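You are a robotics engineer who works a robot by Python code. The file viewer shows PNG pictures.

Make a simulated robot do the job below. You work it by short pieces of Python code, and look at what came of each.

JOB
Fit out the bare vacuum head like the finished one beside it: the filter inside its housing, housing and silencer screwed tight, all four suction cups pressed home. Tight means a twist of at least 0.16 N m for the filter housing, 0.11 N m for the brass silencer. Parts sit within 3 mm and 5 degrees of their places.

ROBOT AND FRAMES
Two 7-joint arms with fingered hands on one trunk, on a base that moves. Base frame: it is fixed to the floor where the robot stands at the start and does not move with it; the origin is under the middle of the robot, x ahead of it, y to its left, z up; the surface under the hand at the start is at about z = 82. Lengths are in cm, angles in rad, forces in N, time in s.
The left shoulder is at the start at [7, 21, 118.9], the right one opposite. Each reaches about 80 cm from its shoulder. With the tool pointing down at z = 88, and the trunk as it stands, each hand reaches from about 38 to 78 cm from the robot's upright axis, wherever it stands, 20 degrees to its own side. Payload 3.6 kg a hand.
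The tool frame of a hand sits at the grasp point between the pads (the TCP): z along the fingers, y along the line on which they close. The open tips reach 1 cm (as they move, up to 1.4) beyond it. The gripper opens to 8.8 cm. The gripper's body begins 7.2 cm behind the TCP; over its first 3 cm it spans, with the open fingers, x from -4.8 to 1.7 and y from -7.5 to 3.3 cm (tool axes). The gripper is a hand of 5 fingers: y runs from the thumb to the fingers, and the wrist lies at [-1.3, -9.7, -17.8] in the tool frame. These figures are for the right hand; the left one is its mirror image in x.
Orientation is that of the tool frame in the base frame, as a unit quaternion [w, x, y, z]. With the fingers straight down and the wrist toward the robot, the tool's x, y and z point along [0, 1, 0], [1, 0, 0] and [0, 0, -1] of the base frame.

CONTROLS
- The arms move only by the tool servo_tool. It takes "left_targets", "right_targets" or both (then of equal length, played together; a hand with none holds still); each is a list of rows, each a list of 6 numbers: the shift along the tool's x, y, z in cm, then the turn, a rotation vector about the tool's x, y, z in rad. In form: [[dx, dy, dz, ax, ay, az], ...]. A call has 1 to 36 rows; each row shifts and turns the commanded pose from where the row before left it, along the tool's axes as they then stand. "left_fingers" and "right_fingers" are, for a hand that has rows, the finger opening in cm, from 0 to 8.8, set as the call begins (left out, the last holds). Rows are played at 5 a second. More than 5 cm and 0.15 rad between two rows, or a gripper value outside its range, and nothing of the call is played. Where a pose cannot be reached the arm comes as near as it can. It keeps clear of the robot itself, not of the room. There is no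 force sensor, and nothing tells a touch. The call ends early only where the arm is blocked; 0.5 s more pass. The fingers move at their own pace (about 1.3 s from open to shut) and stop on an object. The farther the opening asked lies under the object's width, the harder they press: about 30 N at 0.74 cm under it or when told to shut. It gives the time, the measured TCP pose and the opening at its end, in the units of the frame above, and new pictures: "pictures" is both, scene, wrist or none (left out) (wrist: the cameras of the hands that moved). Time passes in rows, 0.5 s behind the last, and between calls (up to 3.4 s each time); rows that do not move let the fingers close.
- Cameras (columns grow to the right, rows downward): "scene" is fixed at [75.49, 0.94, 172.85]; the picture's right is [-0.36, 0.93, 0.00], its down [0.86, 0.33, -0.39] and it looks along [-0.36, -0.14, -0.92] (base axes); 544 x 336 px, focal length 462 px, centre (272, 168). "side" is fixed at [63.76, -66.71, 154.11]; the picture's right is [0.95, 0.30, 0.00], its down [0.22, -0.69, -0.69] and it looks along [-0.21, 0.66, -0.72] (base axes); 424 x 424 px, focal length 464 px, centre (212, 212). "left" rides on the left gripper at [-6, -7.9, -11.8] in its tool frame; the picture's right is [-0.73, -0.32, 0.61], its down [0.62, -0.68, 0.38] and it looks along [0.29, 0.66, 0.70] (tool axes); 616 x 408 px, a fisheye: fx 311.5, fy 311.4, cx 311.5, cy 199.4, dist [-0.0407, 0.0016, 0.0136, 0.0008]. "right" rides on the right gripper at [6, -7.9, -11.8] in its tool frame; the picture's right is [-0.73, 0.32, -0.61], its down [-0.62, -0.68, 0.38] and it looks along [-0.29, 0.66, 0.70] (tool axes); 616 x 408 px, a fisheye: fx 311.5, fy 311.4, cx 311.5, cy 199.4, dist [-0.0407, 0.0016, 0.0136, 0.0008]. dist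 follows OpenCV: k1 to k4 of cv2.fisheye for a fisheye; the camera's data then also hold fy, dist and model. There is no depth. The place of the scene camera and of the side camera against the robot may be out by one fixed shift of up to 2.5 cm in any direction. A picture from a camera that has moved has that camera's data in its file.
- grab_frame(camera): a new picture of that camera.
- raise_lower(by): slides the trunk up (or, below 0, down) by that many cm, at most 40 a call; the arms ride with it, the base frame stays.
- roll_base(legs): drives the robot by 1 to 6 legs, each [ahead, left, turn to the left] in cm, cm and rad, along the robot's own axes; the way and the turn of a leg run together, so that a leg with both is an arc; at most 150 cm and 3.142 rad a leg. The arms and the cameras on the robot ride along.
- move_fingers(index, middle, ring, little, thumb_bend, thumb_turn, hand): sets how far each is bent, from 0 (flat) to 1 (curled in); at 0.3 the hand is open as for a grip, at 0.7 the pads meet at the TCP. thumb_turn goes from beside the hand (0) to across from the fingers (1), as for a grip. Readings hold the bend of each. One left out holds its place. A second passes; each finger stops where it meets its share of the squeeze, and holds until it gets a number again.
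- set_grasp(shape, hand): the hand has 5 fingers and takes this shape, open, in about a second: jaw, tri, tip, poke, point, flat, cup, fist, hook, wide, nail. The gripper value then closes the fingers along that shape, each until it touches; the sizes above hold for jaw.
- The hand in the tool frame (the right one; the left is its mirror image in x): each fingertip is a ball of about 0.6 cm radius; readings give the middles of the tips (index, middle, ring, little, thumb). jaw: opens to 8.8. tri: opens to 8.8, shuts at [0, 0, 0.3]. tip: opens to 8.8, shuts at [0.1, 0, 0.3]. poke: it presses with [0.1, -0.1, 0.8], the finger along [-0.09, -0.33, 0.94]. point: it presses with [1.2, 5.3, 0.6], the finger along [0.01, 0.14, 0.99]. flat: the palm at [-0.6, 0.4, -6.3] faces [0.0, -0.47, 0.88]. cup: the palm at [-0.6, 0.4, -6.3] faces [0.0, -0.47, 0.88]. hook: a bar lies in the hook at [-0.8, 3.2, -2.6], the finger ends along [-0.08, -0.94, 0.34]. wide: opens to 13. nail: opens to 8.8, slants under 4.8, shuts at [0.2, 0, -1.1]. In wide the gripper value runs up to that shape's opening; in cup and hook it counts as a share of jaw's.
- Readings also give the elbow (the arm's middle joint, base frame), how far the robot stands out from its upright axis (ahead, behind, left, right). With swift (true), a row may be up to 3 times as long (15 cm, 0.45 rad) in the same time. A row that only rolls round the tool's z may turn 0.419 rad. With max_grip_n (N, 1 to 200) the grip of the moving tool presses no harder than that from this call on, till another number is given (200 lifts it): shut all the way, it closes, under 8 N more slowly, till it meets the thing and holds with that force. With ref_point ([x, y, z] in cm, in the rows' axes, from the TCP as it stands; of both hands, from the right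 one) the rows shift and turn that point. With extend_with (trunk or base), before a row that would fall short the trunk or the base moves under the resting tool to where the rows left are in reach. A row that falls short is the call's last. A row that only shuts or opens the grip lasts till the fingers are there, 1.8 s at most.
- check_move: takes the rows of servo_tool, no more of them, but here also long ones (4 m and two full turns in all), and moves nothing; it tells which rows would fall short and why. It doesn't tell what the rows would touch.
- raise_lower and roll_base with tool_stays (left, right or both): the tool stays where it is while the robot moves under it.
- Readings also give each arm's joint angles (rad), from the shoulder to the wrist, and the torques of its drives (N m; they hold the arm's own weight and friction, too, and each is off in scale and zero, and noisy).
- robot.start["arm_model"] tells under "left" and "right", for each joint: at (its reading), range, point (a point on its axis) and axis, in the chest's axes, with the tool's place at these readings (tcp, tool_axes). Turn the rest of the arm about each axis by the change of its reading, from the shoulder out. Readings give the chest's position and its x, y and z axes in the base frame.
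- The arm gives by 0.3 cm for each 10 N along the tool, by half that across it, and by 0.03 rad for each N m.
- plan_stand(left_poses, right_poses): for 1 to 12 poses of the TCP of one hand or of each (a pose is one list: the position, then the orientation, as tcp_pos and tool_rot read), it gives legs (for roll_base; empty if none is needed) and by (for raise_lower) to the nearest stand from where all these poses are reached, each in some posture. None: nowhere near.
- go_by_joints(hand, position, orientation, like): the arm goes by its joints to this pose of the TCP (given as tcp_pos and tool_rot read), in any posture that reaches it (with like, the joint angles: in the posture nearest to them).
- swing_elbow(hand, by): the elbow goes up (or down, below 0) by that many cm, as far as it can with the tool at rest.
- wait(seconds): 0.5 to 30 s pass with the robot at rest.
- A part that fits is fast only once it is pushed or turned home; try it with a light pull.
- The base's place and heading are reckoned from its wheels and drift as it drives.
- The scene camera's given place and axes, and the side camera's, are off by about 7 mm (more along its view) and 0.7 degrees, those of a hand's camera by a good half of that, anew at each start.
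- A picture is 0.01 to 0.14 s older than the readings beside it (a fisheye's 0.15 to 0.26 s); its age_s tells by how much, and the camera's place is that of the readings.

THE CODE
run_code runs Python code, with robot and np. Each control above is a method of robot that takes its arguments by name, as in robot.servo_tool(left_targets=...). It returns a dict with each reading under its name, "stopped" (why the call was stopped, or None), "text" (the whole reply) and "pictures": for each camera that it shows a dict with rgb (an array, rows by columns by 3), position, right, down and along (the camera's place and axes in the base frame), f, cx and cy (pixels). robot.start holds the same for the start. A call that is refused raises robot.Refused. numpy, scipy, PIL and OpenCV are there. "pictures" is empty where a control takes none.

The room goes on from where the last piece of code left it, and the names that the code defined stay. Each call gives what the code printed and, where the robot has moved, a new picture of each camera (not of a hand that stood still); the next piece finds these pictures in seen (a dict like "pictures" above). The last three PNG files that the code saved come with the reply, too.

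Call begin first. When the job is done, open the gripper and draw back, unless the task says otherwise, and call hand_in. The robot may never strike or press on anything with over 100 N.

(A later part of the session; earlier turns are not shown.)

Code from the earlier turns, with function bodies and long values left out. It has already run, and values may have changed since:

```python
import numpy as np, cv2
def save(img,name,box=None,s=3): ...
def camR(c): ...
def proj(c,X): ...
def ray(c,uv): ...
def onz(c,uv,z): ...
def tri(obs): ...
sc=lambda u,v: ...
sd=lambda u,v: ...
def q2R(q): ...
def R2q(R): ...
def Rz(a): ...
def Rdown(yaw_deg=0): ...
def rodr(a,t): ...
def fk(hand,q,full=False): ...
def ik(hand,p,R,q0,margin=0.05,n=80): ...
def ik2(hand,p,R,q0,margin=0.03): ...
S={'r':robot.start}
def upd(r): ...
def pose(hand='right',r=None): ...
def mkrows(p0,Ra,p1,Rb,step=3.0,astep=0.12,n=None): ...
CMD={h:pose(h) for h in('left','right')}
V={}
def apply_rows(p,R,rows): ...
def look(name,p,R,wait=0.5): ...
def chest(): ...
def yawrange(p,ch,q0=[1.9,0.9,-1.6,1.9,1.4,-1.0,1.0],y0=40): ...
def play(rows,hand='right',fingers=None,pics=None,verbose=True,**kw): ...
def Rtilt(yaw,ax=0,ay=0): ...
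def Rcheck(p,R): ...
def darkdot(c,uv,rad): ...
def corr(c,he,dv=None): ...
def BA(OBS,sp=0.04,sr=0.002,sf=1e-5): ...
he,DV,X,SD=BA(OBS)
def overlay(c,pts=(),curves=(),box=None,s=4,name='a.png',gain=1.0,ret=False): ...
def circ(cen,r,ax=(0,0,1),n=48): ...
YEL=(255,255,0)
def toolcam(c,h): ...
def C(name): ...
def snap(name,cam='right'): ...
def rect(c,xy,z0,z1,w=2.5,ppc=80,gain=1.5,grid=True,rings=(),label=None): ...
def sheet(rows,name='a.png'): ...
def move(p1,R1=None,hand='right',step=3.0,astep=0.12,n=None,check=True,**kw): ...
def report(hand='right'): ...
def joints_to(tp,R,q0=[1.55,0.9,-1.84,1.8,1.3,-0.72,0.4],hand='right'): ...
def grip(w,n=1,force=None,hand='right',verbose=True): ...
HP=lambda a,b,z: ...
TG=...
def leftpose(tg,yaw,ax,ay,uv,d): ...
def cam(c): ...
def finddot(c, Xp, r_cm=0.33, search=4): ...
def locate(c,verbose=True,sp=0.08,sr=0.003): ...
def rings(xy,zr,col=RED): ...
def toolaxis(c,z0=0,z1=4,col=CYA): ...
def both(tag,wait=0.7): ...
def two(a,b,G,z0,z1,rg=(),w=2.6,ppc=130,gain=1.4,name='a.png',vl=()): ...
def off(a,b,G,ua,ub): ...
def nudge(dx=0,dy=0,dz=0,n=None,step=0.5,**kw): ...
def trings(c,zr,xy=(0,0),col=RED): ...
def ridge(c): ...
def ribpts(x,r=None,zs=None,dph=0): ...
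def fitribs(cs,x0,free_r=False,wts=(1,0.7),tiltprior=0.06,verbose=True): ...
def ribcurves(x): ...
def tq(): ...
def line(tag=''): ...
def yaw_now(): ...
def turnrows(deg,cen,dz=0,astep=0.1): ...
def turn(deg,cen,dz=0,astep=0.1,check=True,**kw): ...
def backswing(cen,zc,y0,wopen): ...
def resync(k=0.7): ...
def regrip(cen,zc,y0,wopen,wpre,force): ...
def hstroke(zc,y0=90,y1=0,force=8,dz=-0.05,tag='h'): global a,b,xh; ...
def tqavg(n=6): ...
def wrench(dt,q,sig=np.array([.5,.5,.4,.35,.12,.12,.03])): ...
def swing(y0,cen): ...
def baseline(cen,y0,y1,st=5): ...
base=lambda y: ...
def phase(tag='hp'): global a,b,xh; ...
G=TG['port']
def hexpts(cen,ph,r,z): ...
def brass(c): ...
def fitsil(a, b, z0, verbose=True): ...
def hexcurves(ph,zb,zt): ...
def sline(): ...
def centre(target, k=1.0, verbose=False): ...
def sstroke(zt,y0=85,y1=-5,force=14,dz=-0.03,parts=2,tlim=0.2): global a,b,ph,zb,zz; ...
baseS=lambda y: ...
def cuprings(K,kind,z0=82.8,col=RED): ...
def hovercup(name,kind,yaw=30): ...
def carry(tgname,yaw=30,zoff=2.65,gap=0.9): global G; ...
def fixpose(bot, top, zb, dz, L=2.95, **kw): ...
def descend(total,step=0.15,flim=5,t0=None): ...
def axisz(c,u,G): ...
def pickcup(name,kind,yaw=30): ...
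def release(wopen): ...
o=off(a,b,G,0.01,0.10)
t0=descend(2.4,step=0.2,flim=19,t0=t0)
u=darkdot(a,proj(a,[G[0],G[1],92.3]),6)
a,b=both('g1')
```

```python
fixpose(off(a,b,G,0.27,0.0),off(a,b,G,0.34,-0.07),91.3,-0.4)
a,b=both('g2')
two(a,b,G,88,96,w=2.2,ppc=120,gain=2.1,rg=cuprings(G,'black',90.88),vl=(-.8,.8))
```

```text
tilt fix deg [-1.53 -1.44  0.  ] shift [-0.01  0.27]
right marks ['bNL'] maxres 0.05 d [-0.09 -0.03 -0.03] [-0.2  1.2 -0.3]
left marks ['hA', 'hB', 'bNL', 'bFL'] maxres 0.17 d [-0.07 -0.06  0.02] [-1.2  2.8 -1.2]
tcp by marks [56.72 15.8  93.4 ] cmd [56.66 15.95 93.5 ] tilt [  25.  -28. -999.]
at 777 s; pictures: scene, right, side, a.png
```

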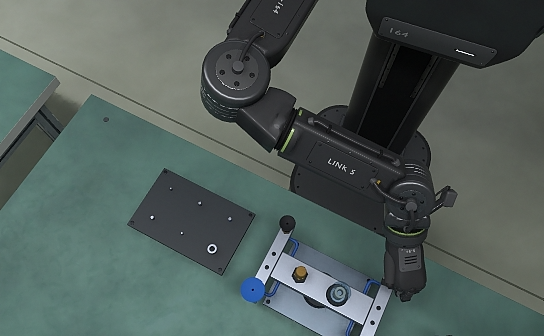

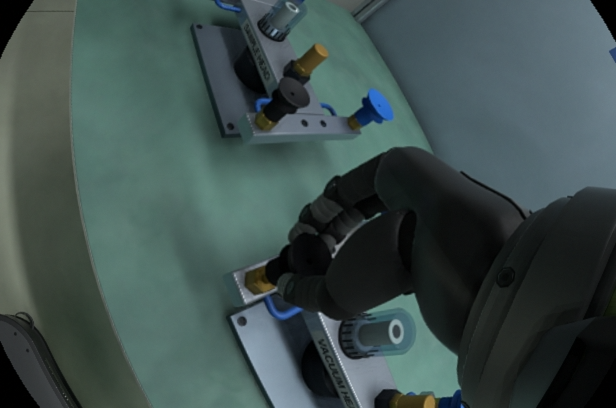

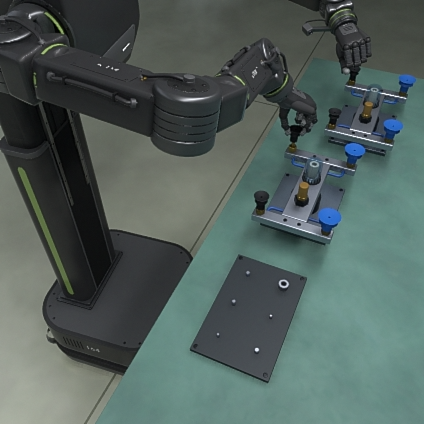

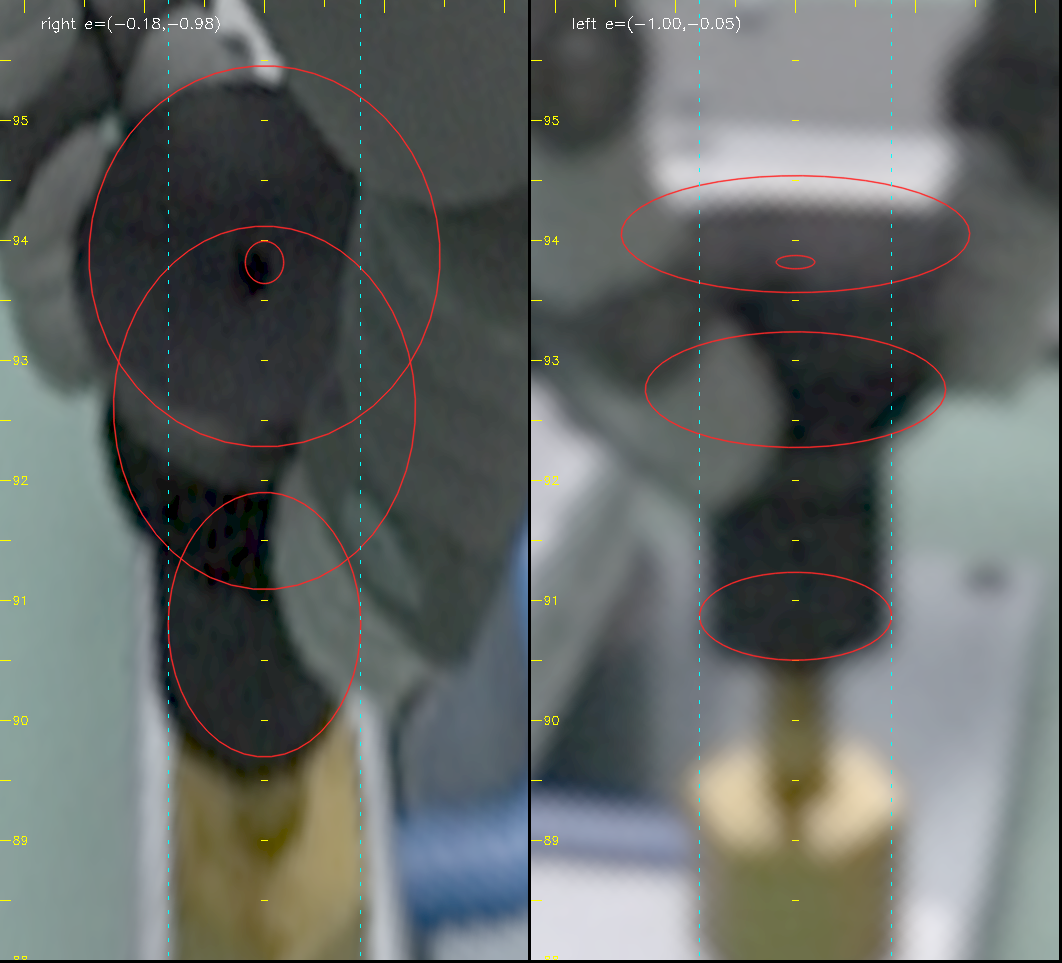

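```python
o=off(a,b,G,-0.15,0.0); print(o)
nudge(-o[0],-o[1],0,verbose=False)
a,b=both('g3')
two(a,b,G,88,95.5,w=2.0,ppc=120,gain=2.1,rg=cuprings(G,'black',90.8),vl=(-.8,.8))
```

```text
[-0.01  0.15]
right marks ['bNL'] maxres 0.04 d [-0.03 -0.04 -0.  ] [-0.6  0.4 -0.1]
left marks ['hA', 'hB', 'bNL', 'bFL'] maxres 0.17 d [-0.07 -0.06  0.02] [-1.3  3.  -1.2]
tcp by marks [56.83 15.69 93.42] cmd [56.67 15.8  93.5 ] tilt [  24.  -30. -999.]
at 778 s; pictures: scene, side, a.png
```

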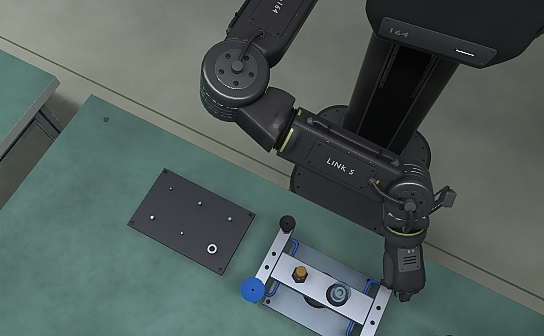

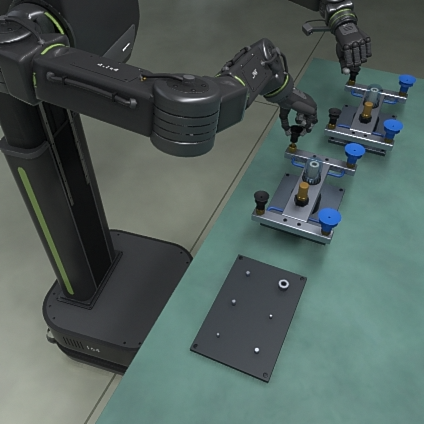

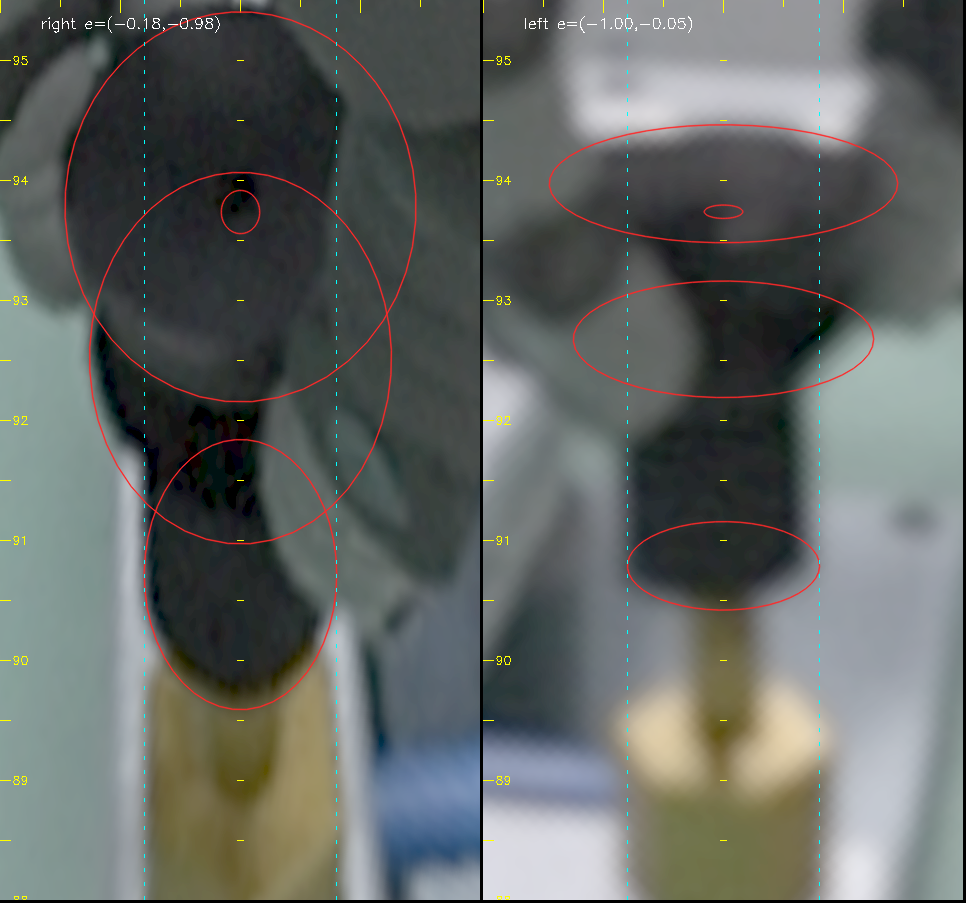

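```python
o=off(a,b,G,-0.03,-0.04); print(o)
nudge(-o[0],-o[1],0,verbose=False)
t0=descend(1.05,flim=4.2)
a,b=both('g4')
two(a,b,G,87.5,95,w=2.0,ppc=110,gain=2.1,rg=cuprings(G,'black',90.2),vl=(-.8,.8))
```

```text
[0.04 0.02]
d 0.15 z 93.38 errz 0.03 F [ 0.6  0.6 -0.8] w 1.58 tipz [0.27 0.37 0.19]
d 0.30 z 93.28 errz 0.08 F [ 0.7 -0.  -0.6] w 1.58 tipz [0.27 0.37 0.19]
d 0.45 z 93.08 errz 0.03 F [ 0.4  0.1 -0.8] w 1.58 tipz [0.27 0.37 0.19]
d 0.60 z 93.05 errz 0.15 F [-0.3 -0.6 -1.5] w 1.58 tipz [0.27 0.37 0.19]
d 0.75 z 92.90 errz 0.15 F [ 0.9  0.2 -3.2] w 1.58 tipz [0.27 0.37 0.19]
d 0.90 z 92.89 errz 0.29 F [ 1.2  0.1 -4.2] w 1.54 tipz [0.29 0.37 0.19]
right marks ['bNL'] maxres 0.05 d [-0.04  0.05 -0.03] [ 0.8  0.5 -0.2]
left marks ['hA', 'hB', 'bNL', 'bFL'] maxres 0.14 d [-0.08 -0.06  0.03] [-1.   2.9 -0.8]
tcp by marks [56.83 15.55 92.8 ] cmd [56.63 15.77 92.6 ] tilt [  24.  -28. -999.]
at 783 s; pictures: scene, right, side, a.png
```

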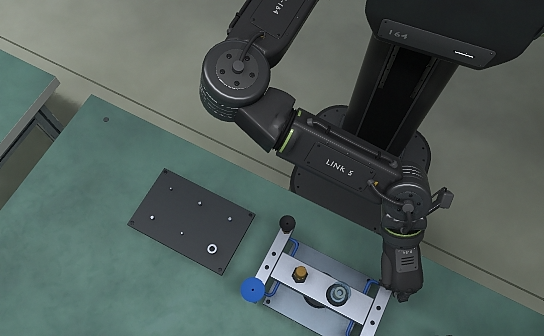

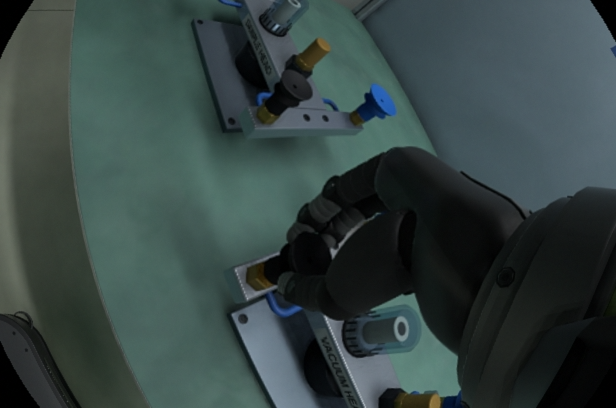

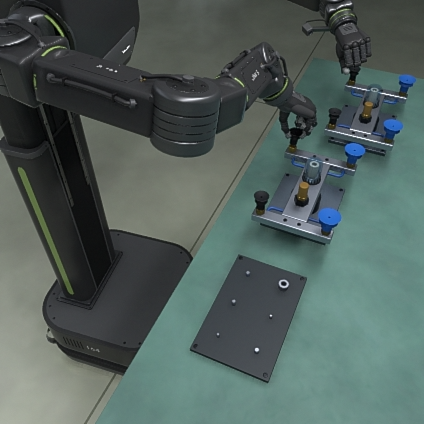

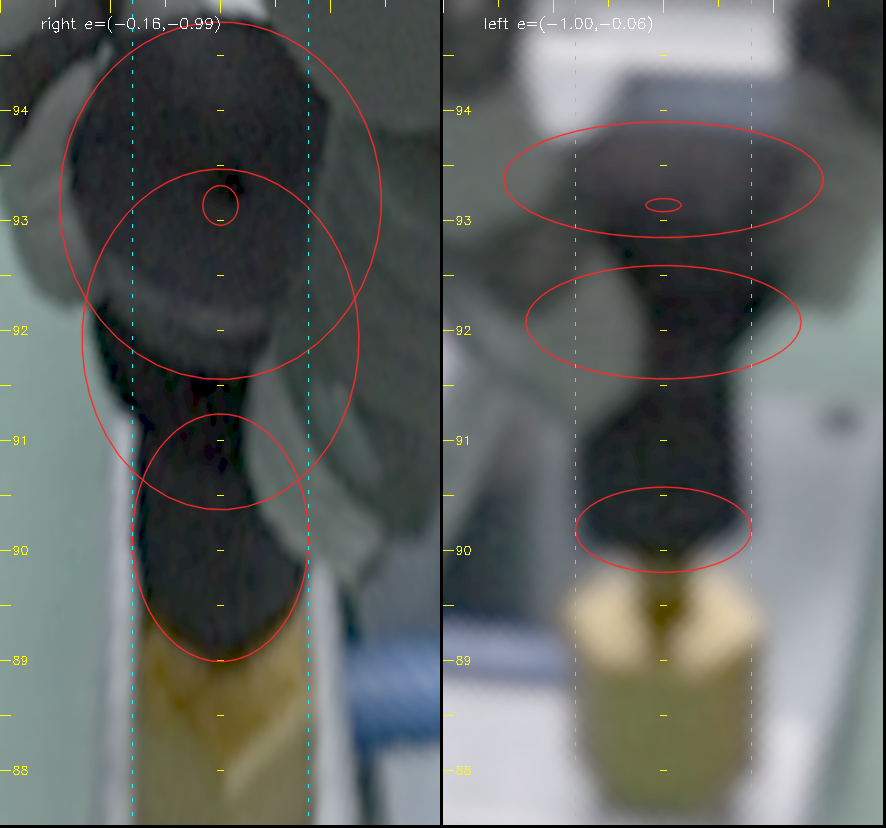

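```python
nudge(-0.04,0.05,0,verbose=False)
grip(0,force=16,verbose=False)
t0=descend(2.4,step=0.2,flim=19,t0=t0)
a,b=both('g5',0.5); u=darkdot(a,proj(a,[G[0],G[1],92.3]),5); print('dimple under load',axisz(a,u,G))
two(a,b,G,87.5,95,w=2.0,ppc=110,gain=2.1,rg=cuprings(G,'black',89.35),vl=(-.8,.8))
```

```text
d 0.20 z 92.52 errz 0.12 F [ 1.3  0.4 -4.5] w 1.49 tipz [0.29 0.43 0.18]
d 0.40 z 92.48 errz 0.28 F [ 1.8  1.2 -6.9] w 1.49 tipz [0.33 0.43 0.18]
d 0.60 z 92.50 errz 0.50 F [ 1.4  0.5 -8.5] w 1.47 tipz [0.29 0.25 0.2 ]
d 0.80 z 92.46 errz 0.66 F [ 1.9  0.5 -9.5] w 1.47 tipz [0.3  0.25 0.2 ]
d 1.00 z 92.24 errz 0.64 F [  1.    0.7 -11.1] w 1.47 tipz [0.17 0.28 0.2 ]
d 1.20 z 91.93 errz 0.53 F [ 1.3  1.1 -9.8] w 1.49 tipz [0.17 0.28 0.2 ]
d 1.40 z 91.88 errz 0.68 F [  0.9   0.3 -12.3] w 1.56 tipz [0.17 0.28 0.19]
d 1.60 z 91.83 errz 0.83 F [  1.1  -0.2 -15.7] w 1.54 tipz [0.32 0.28 0.19]
d 1.80 z 91.80 errz 1.00 F [  1.5   0.  -19.8] w 1.55 tipz [0.32 0.28 0.19]
right marks ['bNL'] maxres 0.04 d [-0.04  0.03 -0.03] [ 0.5  0.5 -0.2]
left marks ['hA', 'hB', 'bNL', 'bFL'] maxres 0.29 d [-0.04 -0.07 -0.  ] [-0.5  3.   0.3]
tcp by marks [56.73 15.66 91.86] cmd [56.59 15.82 90.8 ] tilt [  32.  -23. -999.]
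dimple under load (np.float64(92.31113168885412), array(0.03))
at 791 s; pictures: scene, right, side, a.png
```

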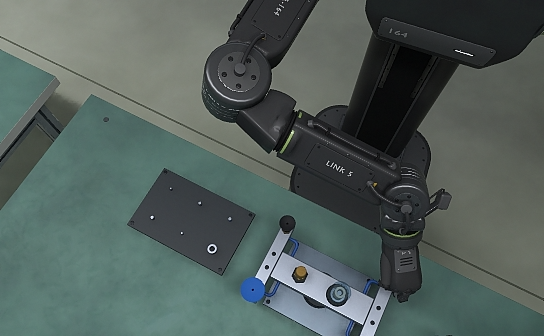

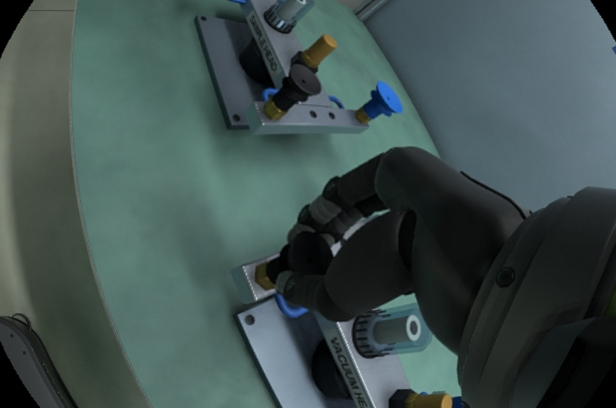

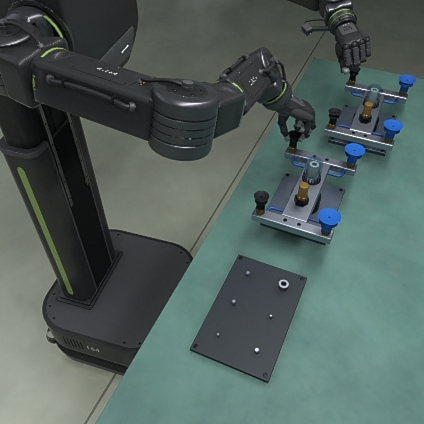

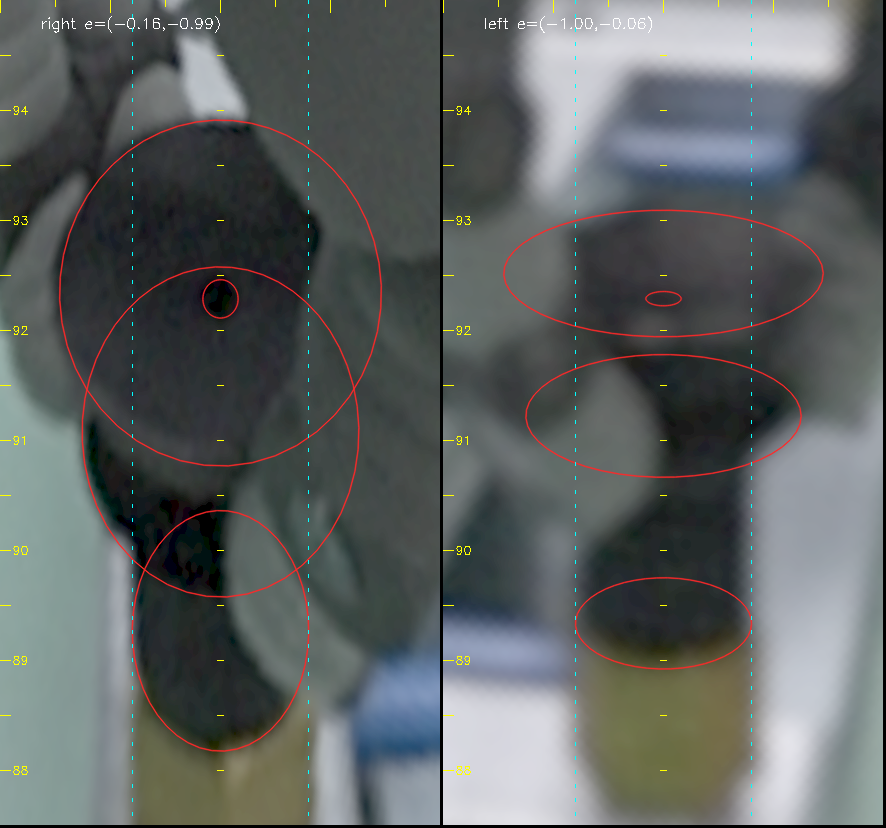

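```python
def force(t0): return wrench(tq()-t0,np.array(S['r']['right_joint angles']))[0][:3]
def dimple(tag='dm'):
    upd(robot.wait(seconds=0.5)); c=locate(snap(tag),False); u=darkdot(c,proj(c,[G[0],G[1],92.3]),5); return round(float(axisz(c,u,G)[0]),2)
nudge(0,0,0.9,step=0.25,verbose=False); print(force(t0),pose()[0])
for i in range(4):
    nudge(0,0,0.12,verbose=False); F_=force(t0); print(F_,pose()[0])
    if F_[2]>3.5: break
print('dimple under pull',dimple(),force(t0))
nudge(0,0,-0.9,step=0.2,verbose=False); print('pressed',force(t0),dimple())
release(4.6); print('free',dimple())
```

```text
[ 0.77 -2.16 -3.93] [56.82 15.64 91.84]
[ 0.07 -2.9  -1.32] [56.82 15.61 91.87]
[-0.01 -2.11 -0.16] [56.82 15.6  91.89]
[ 0.92 -1.71  2.55] [56.81 15.47 91.97]
[ 1.44 -1.11  2.58] [56.83 15.47 91.99]
dimple under pull 92.39 [ 1.57 -0.81  2.47]
pressed [  1.76  -1.21 -11.3 ] 92.37
unloaded zc=91.40 err=[ 0.19 -0.23  0.35] rerr=[ 1. -4.  2.] w=1.46 tq=[ 5.8   0.54  0.65 -0.19  0.32 -0.66 -0.12] tipz=[0.29 0.27 0.21]
free 92.37
at 801 s; pictures: scene, right, side
```

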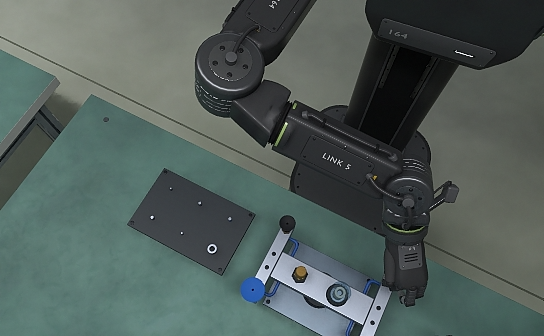

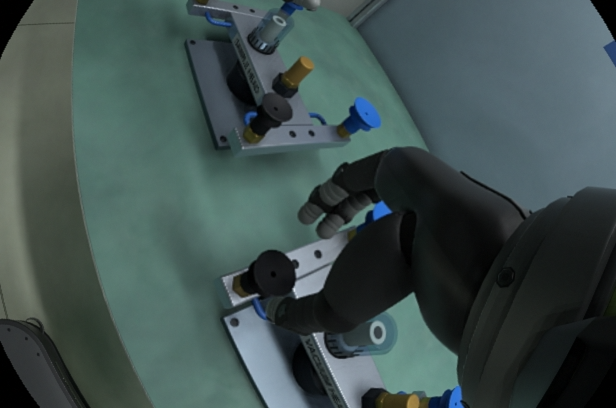

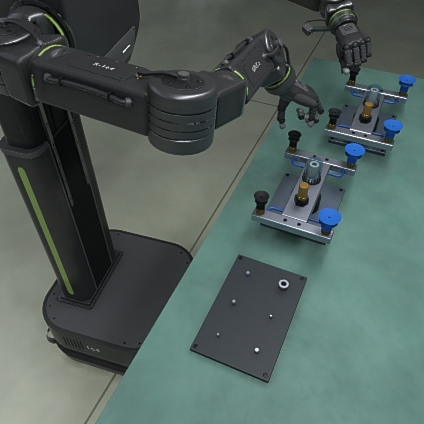

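```python
move(CMD['left'][0]+[0,0,9],hand='left',verbose=False)
move([50,50,110],Rdown(-20),hand='left')
nudge(0,0,5,step=2,verbose=False)
fin={}
for name,p,R in(('Z0',[58,21,101],Rdown(40)),('Z1',[57,-2,102],Rtilt(30,-25,0)),('Z2',[62,-2,101],Rdown(80)),('Z3',[56,-8,101],Rdown(10)),('Z4',[58,0,101],Rdown(-35)),('Z5',[52,-12,101],Rtilt(40,-10,5))):
    move(p,R,verbose=False,fingers=8.8); upd(robot.wait(seconds=0.7)); fin[name]=locate(snap(name))
for k in('n1','n2','n3','n4'):
    g=TG[k]; ob=[]
    for n,c in fin.items():
        u=finddot(c,np.array([g[0],g[1],92.3]),0.17,search=3)
        if u is not None: ob.append((c,u))
    if len(ob)>=2:
        Y,e=tri(ob); print(k,len(ob),'offset from nipple axis',Y[:2]-g[:2],'z %.2f'%Y[2],'res',e)
    else: print(k,'few',[axisz(c,u,g) for c,u in ob])
save(V['Z5'],'a.png',(120,0,360,260),5)
sheet([[rect(C('F1'),X['fsil'],87,94.5,w=1.9,ppc=100,gain=1.9,label='sample'),rect(fin['Z5'],TG['port'],87,94.5,w=1.9,ppc=100,gain=1.9,label='mine'),rect(C('F1'),X['fblackR'],87,94.5,w=1.9,ppc=100,gain=1.9,label='sample'),rect(fin['Z5'],TG['n1'],87,94.5,w=1.9,ppc=100,gain=1.9,label='mine')]],'b.png')
```

```text
t=804.8 p=[ 49.53  50.17 109.84] err=[-0.47  0.17 -0.16] rerr=[-7. -0.  1.] w=0.0 q=[ 1.59  1.69 -1.27  1.97  1.73 -1.21 -0.05]
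right marks ['bNL'] maxres 0.04 d [0.04 0.   0.01] [-0.  -1.1  0.5]
right marks ['hA', 'hB', 'bNL', 'bNR'] maxres 0.09 d [-0.02 -0.04 -0.04] [-2.   0.4  0.2]
right marks ['hA', 'hB', 'hC', 'hD', 'bNL', 'bFL', 'bFR'] maxres 0.24 d [-0.03 -0.06 -0.  ] [-0.  -0.3  0.2]
right marks ['hA', 'hB', 'hC', 'hD', 'bNL', 'bNR', 'bFR'] maxres 0.16 d [-0.04  0.03  0.04] [1.8 0.6 1.8]
right marks ['hA', 'hB', 'hC', 'hD', 'bNL', 'bNR', 'bFR'] maxres 0.34 d [-0.15  0.07  0.01] [0.1 0.8 0.7]
right marks ['hA', 'hB', 'hC', 'hD', 'bNL', 'bFR'] maxres 3.69 d [-0.03 -0.12 -0.06] [-2.1 -4.9  0.3]
n1 4 offset from nipple axis [0.01 0.02] z 92.27 res [0.01 0.06 0.03 0.02]
n2 3 offset from nipple axis [ 0.01 -0.01] z 92.28 res [0.02 0.02 0.01]
n3 5 offset from nipple axis [ 0.05 -0.03] z 92.30 res [0.02 0.01 0.02 0.01 0.01]
n4 2 offset from nipple axis [0.04 0.  ] z 92.30 res [0. 0.]
at 823 s; pictures: scene, right, left, side, a.png, b.png
```

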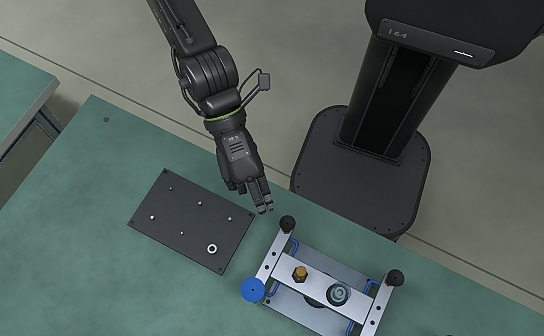

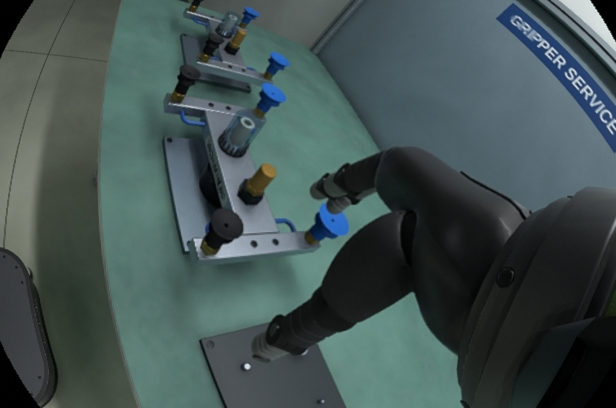

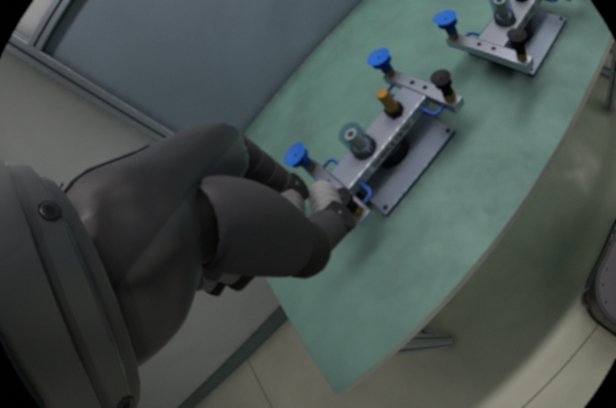

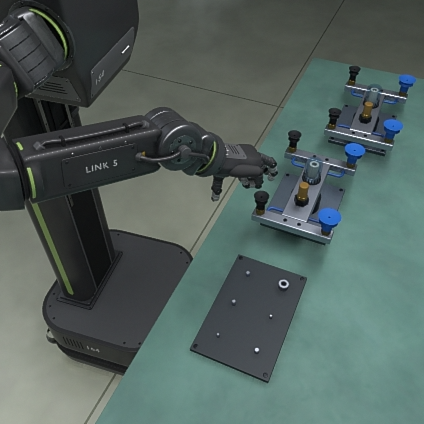

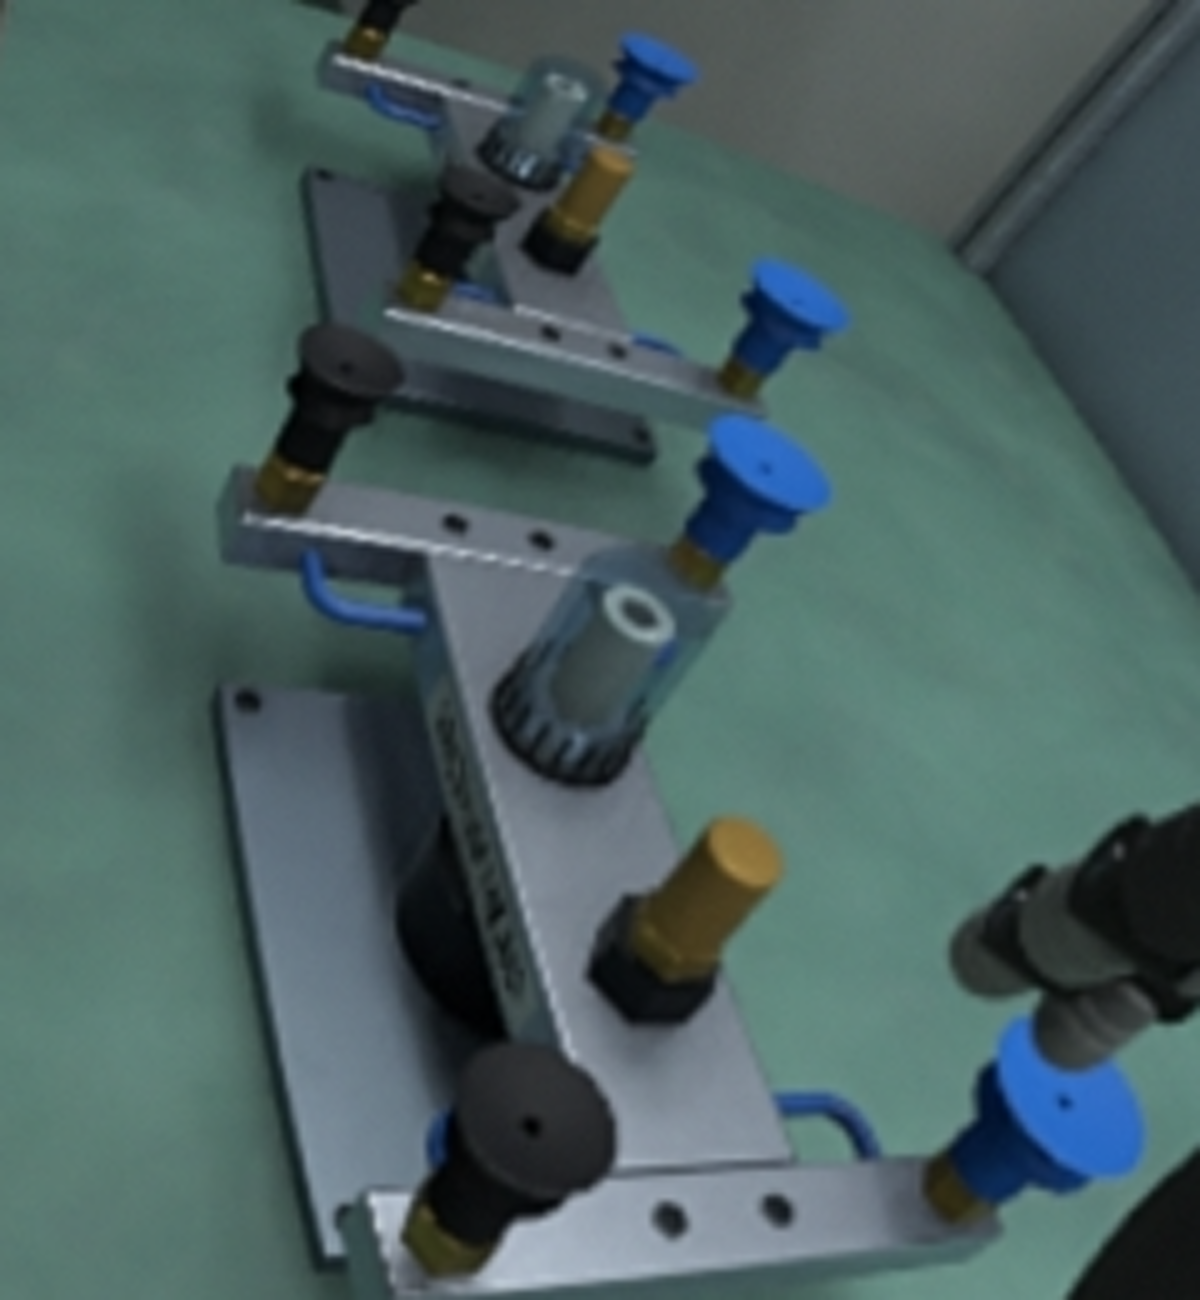

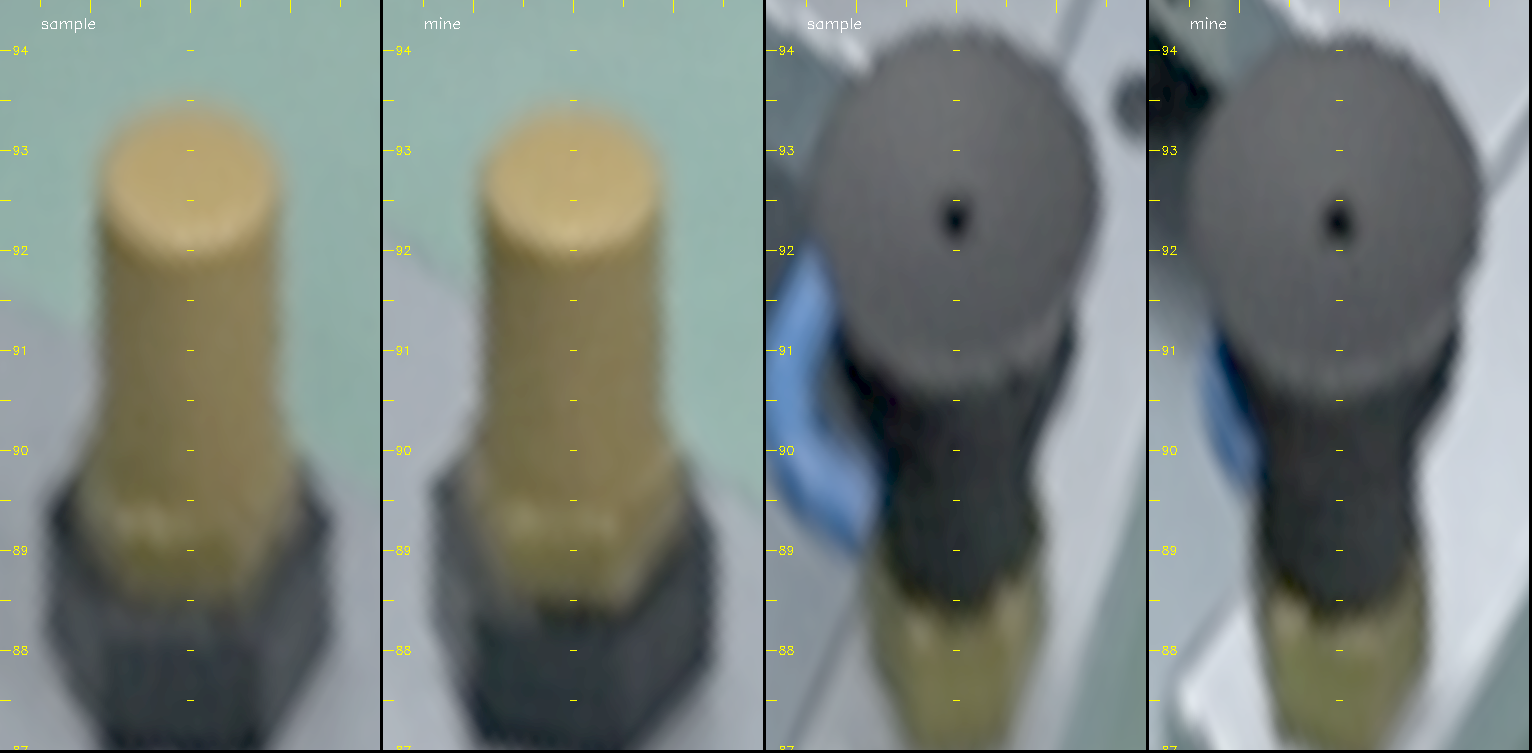

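```python
G=TG['spig']; x_=fitribs([fin['Z2'],fin['Z4']],np.r_[G[:2],88.33,0,0],tiltprior=0.01,wts=(1,1))
G=TG['port']; fitsil(fin['Z3'],fin['Z1'],92.7)
g=TG['spig']
sheet([[rect(fin[k],g,86.5,95,w=2.3,ppc=80,gain=1.5,rings=[(92.2,.95)],label=k) for k in('Z1','Z2','Z4')]],'a.png')
move([50,-18,112],Rdown(20))
upd(robot.set_grasp(shape='jaw',hand='right')); upd(robot.set_grasp(shape='jaw',hand='left')); upd(robot.wait(seconds=1.0))
print(S['r']['right_width'],S['r']['left_width'],S['r']['right_tcp_pos'],S['r']['left_tcp_pos'])
```

```text
rim off [ 0.02 -0.01] z 88.26 tilt deg [-0.04 -0.12] phase 16.4 score -0.2172
   top z R 92.75 L 92.74 | hex phase 9 bottom 89.46 score 0.16
t=825.0 p=[ 50.14 -18.1  111.88] err=[ 0.14 -0.1  -0.12] rerr=[ 2. -1. -1.] w=8.3 q=[ 2.29  1.4  -1.93  2.26  1.56 -1.2   0.55]
8.3 8.71 [50.14, -18.11, 111.88] [49.59, 50.11, 109.88]
at 828 s; pictures: scene, right, left, side, a.png
```

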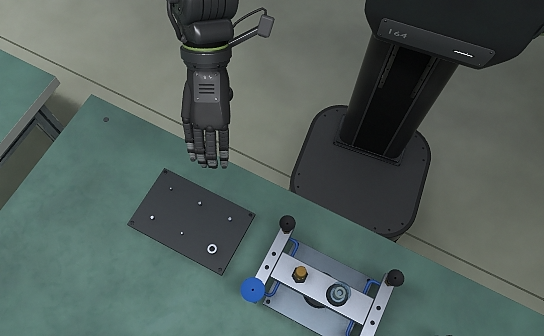

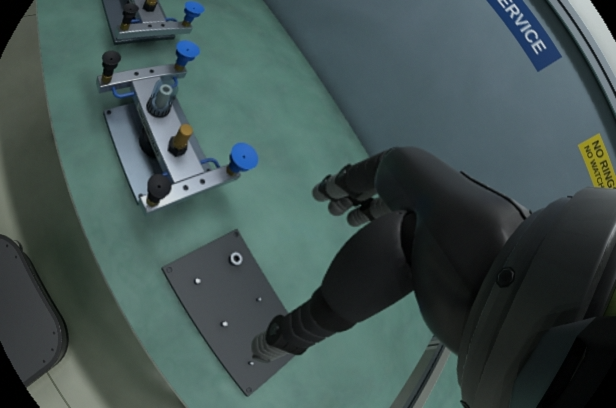

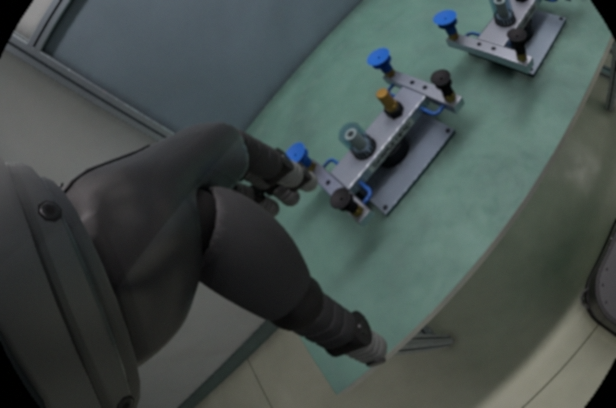

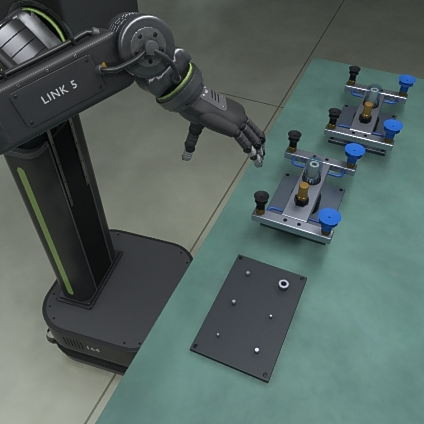

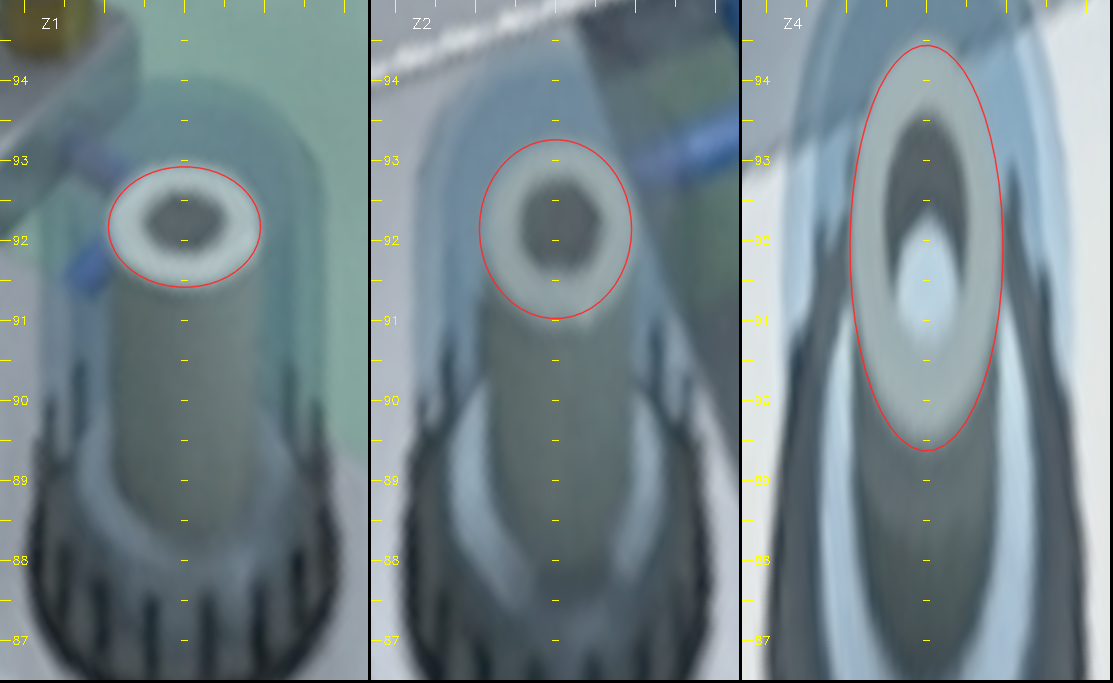

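```python
upd(robot.set_grasp(shape='tri',hand='right')); resync()
move([G[0],G[1],102],Rdown(40),fingers=3.4,verbose=False); move([G[0],G[1],95],step=1.5)
upd(robot.wait(seconds=0.7)); c=locate(snap('s11R')); fitsil(c,fin['Z1'],92.7)
sheet([[rect(locate(V[k],False),G,87.5,94,w=1.8,ppc=120,gain=1.9,label=k) for k in('s9R','s10R','s11R')]])
nudge(0,0,8,step=2,verbose=False); move([50,-18,112],Rdown(20))
upd(robot.set_grasp(shape='jaw',hand='right')); upd(robot.wait(seconds=1.0)); print(S['r']['right_width'])
```

```text
t=832.6 p=[61.36 -0.01 95.07] err=[-0.19  0.05  0.07] rerr=[-4. -3. -1.] w=3.43 q=[ 1.76  0.69 -2.02  1.82  1.23 -0.65  0.65]
right marks ['hA', 'hB', 'hC', 'hD', 'bNL', 'bNR'] maxres 0.12 d [-0.02 -0.06 -0.1 ] [-1.5 -1.1  1. ]
   top z R 92.66 L 92.74 | hex phase 2 bottom 89.46 score 0.20
t=836.8 p=[ 49.81 -17.94 111.77] err=[-0.19  0.06 -0.23] rerr=[1. 2. 2.] w=3.43 q=[ 2.28  1.4  -1.92  2.27  1.55 -1.2   0.56]
8.12
at 839 s; pictures: scene, side, a.png
```

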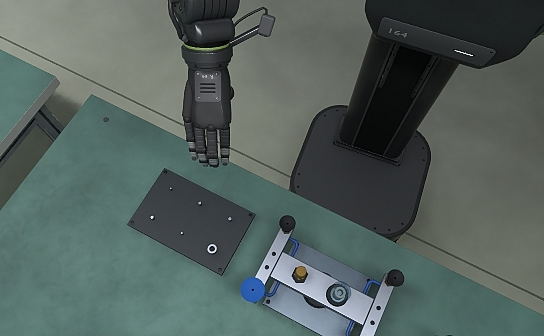

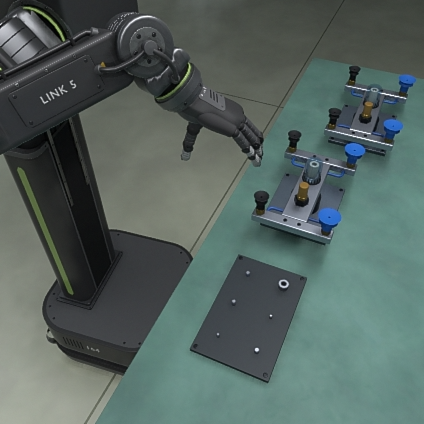

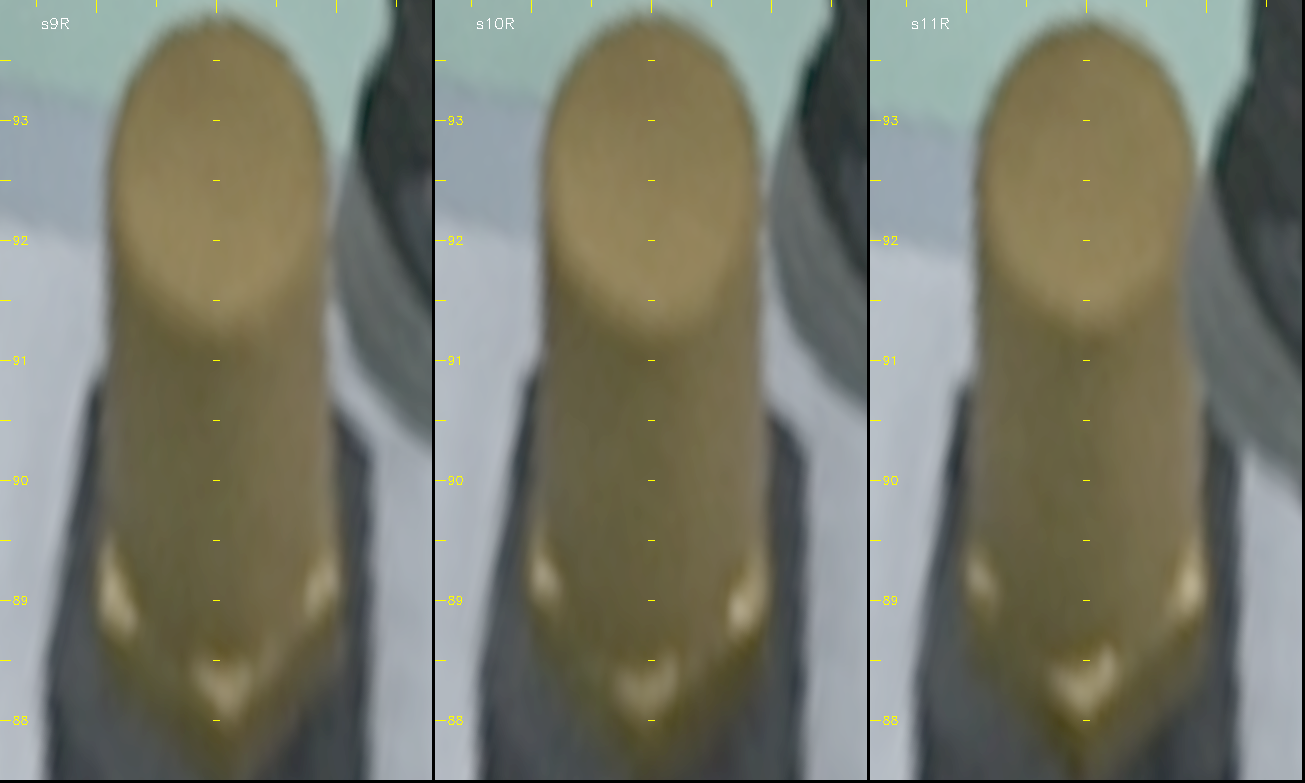

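Request:
hand_in()

```text
Handed in.
```

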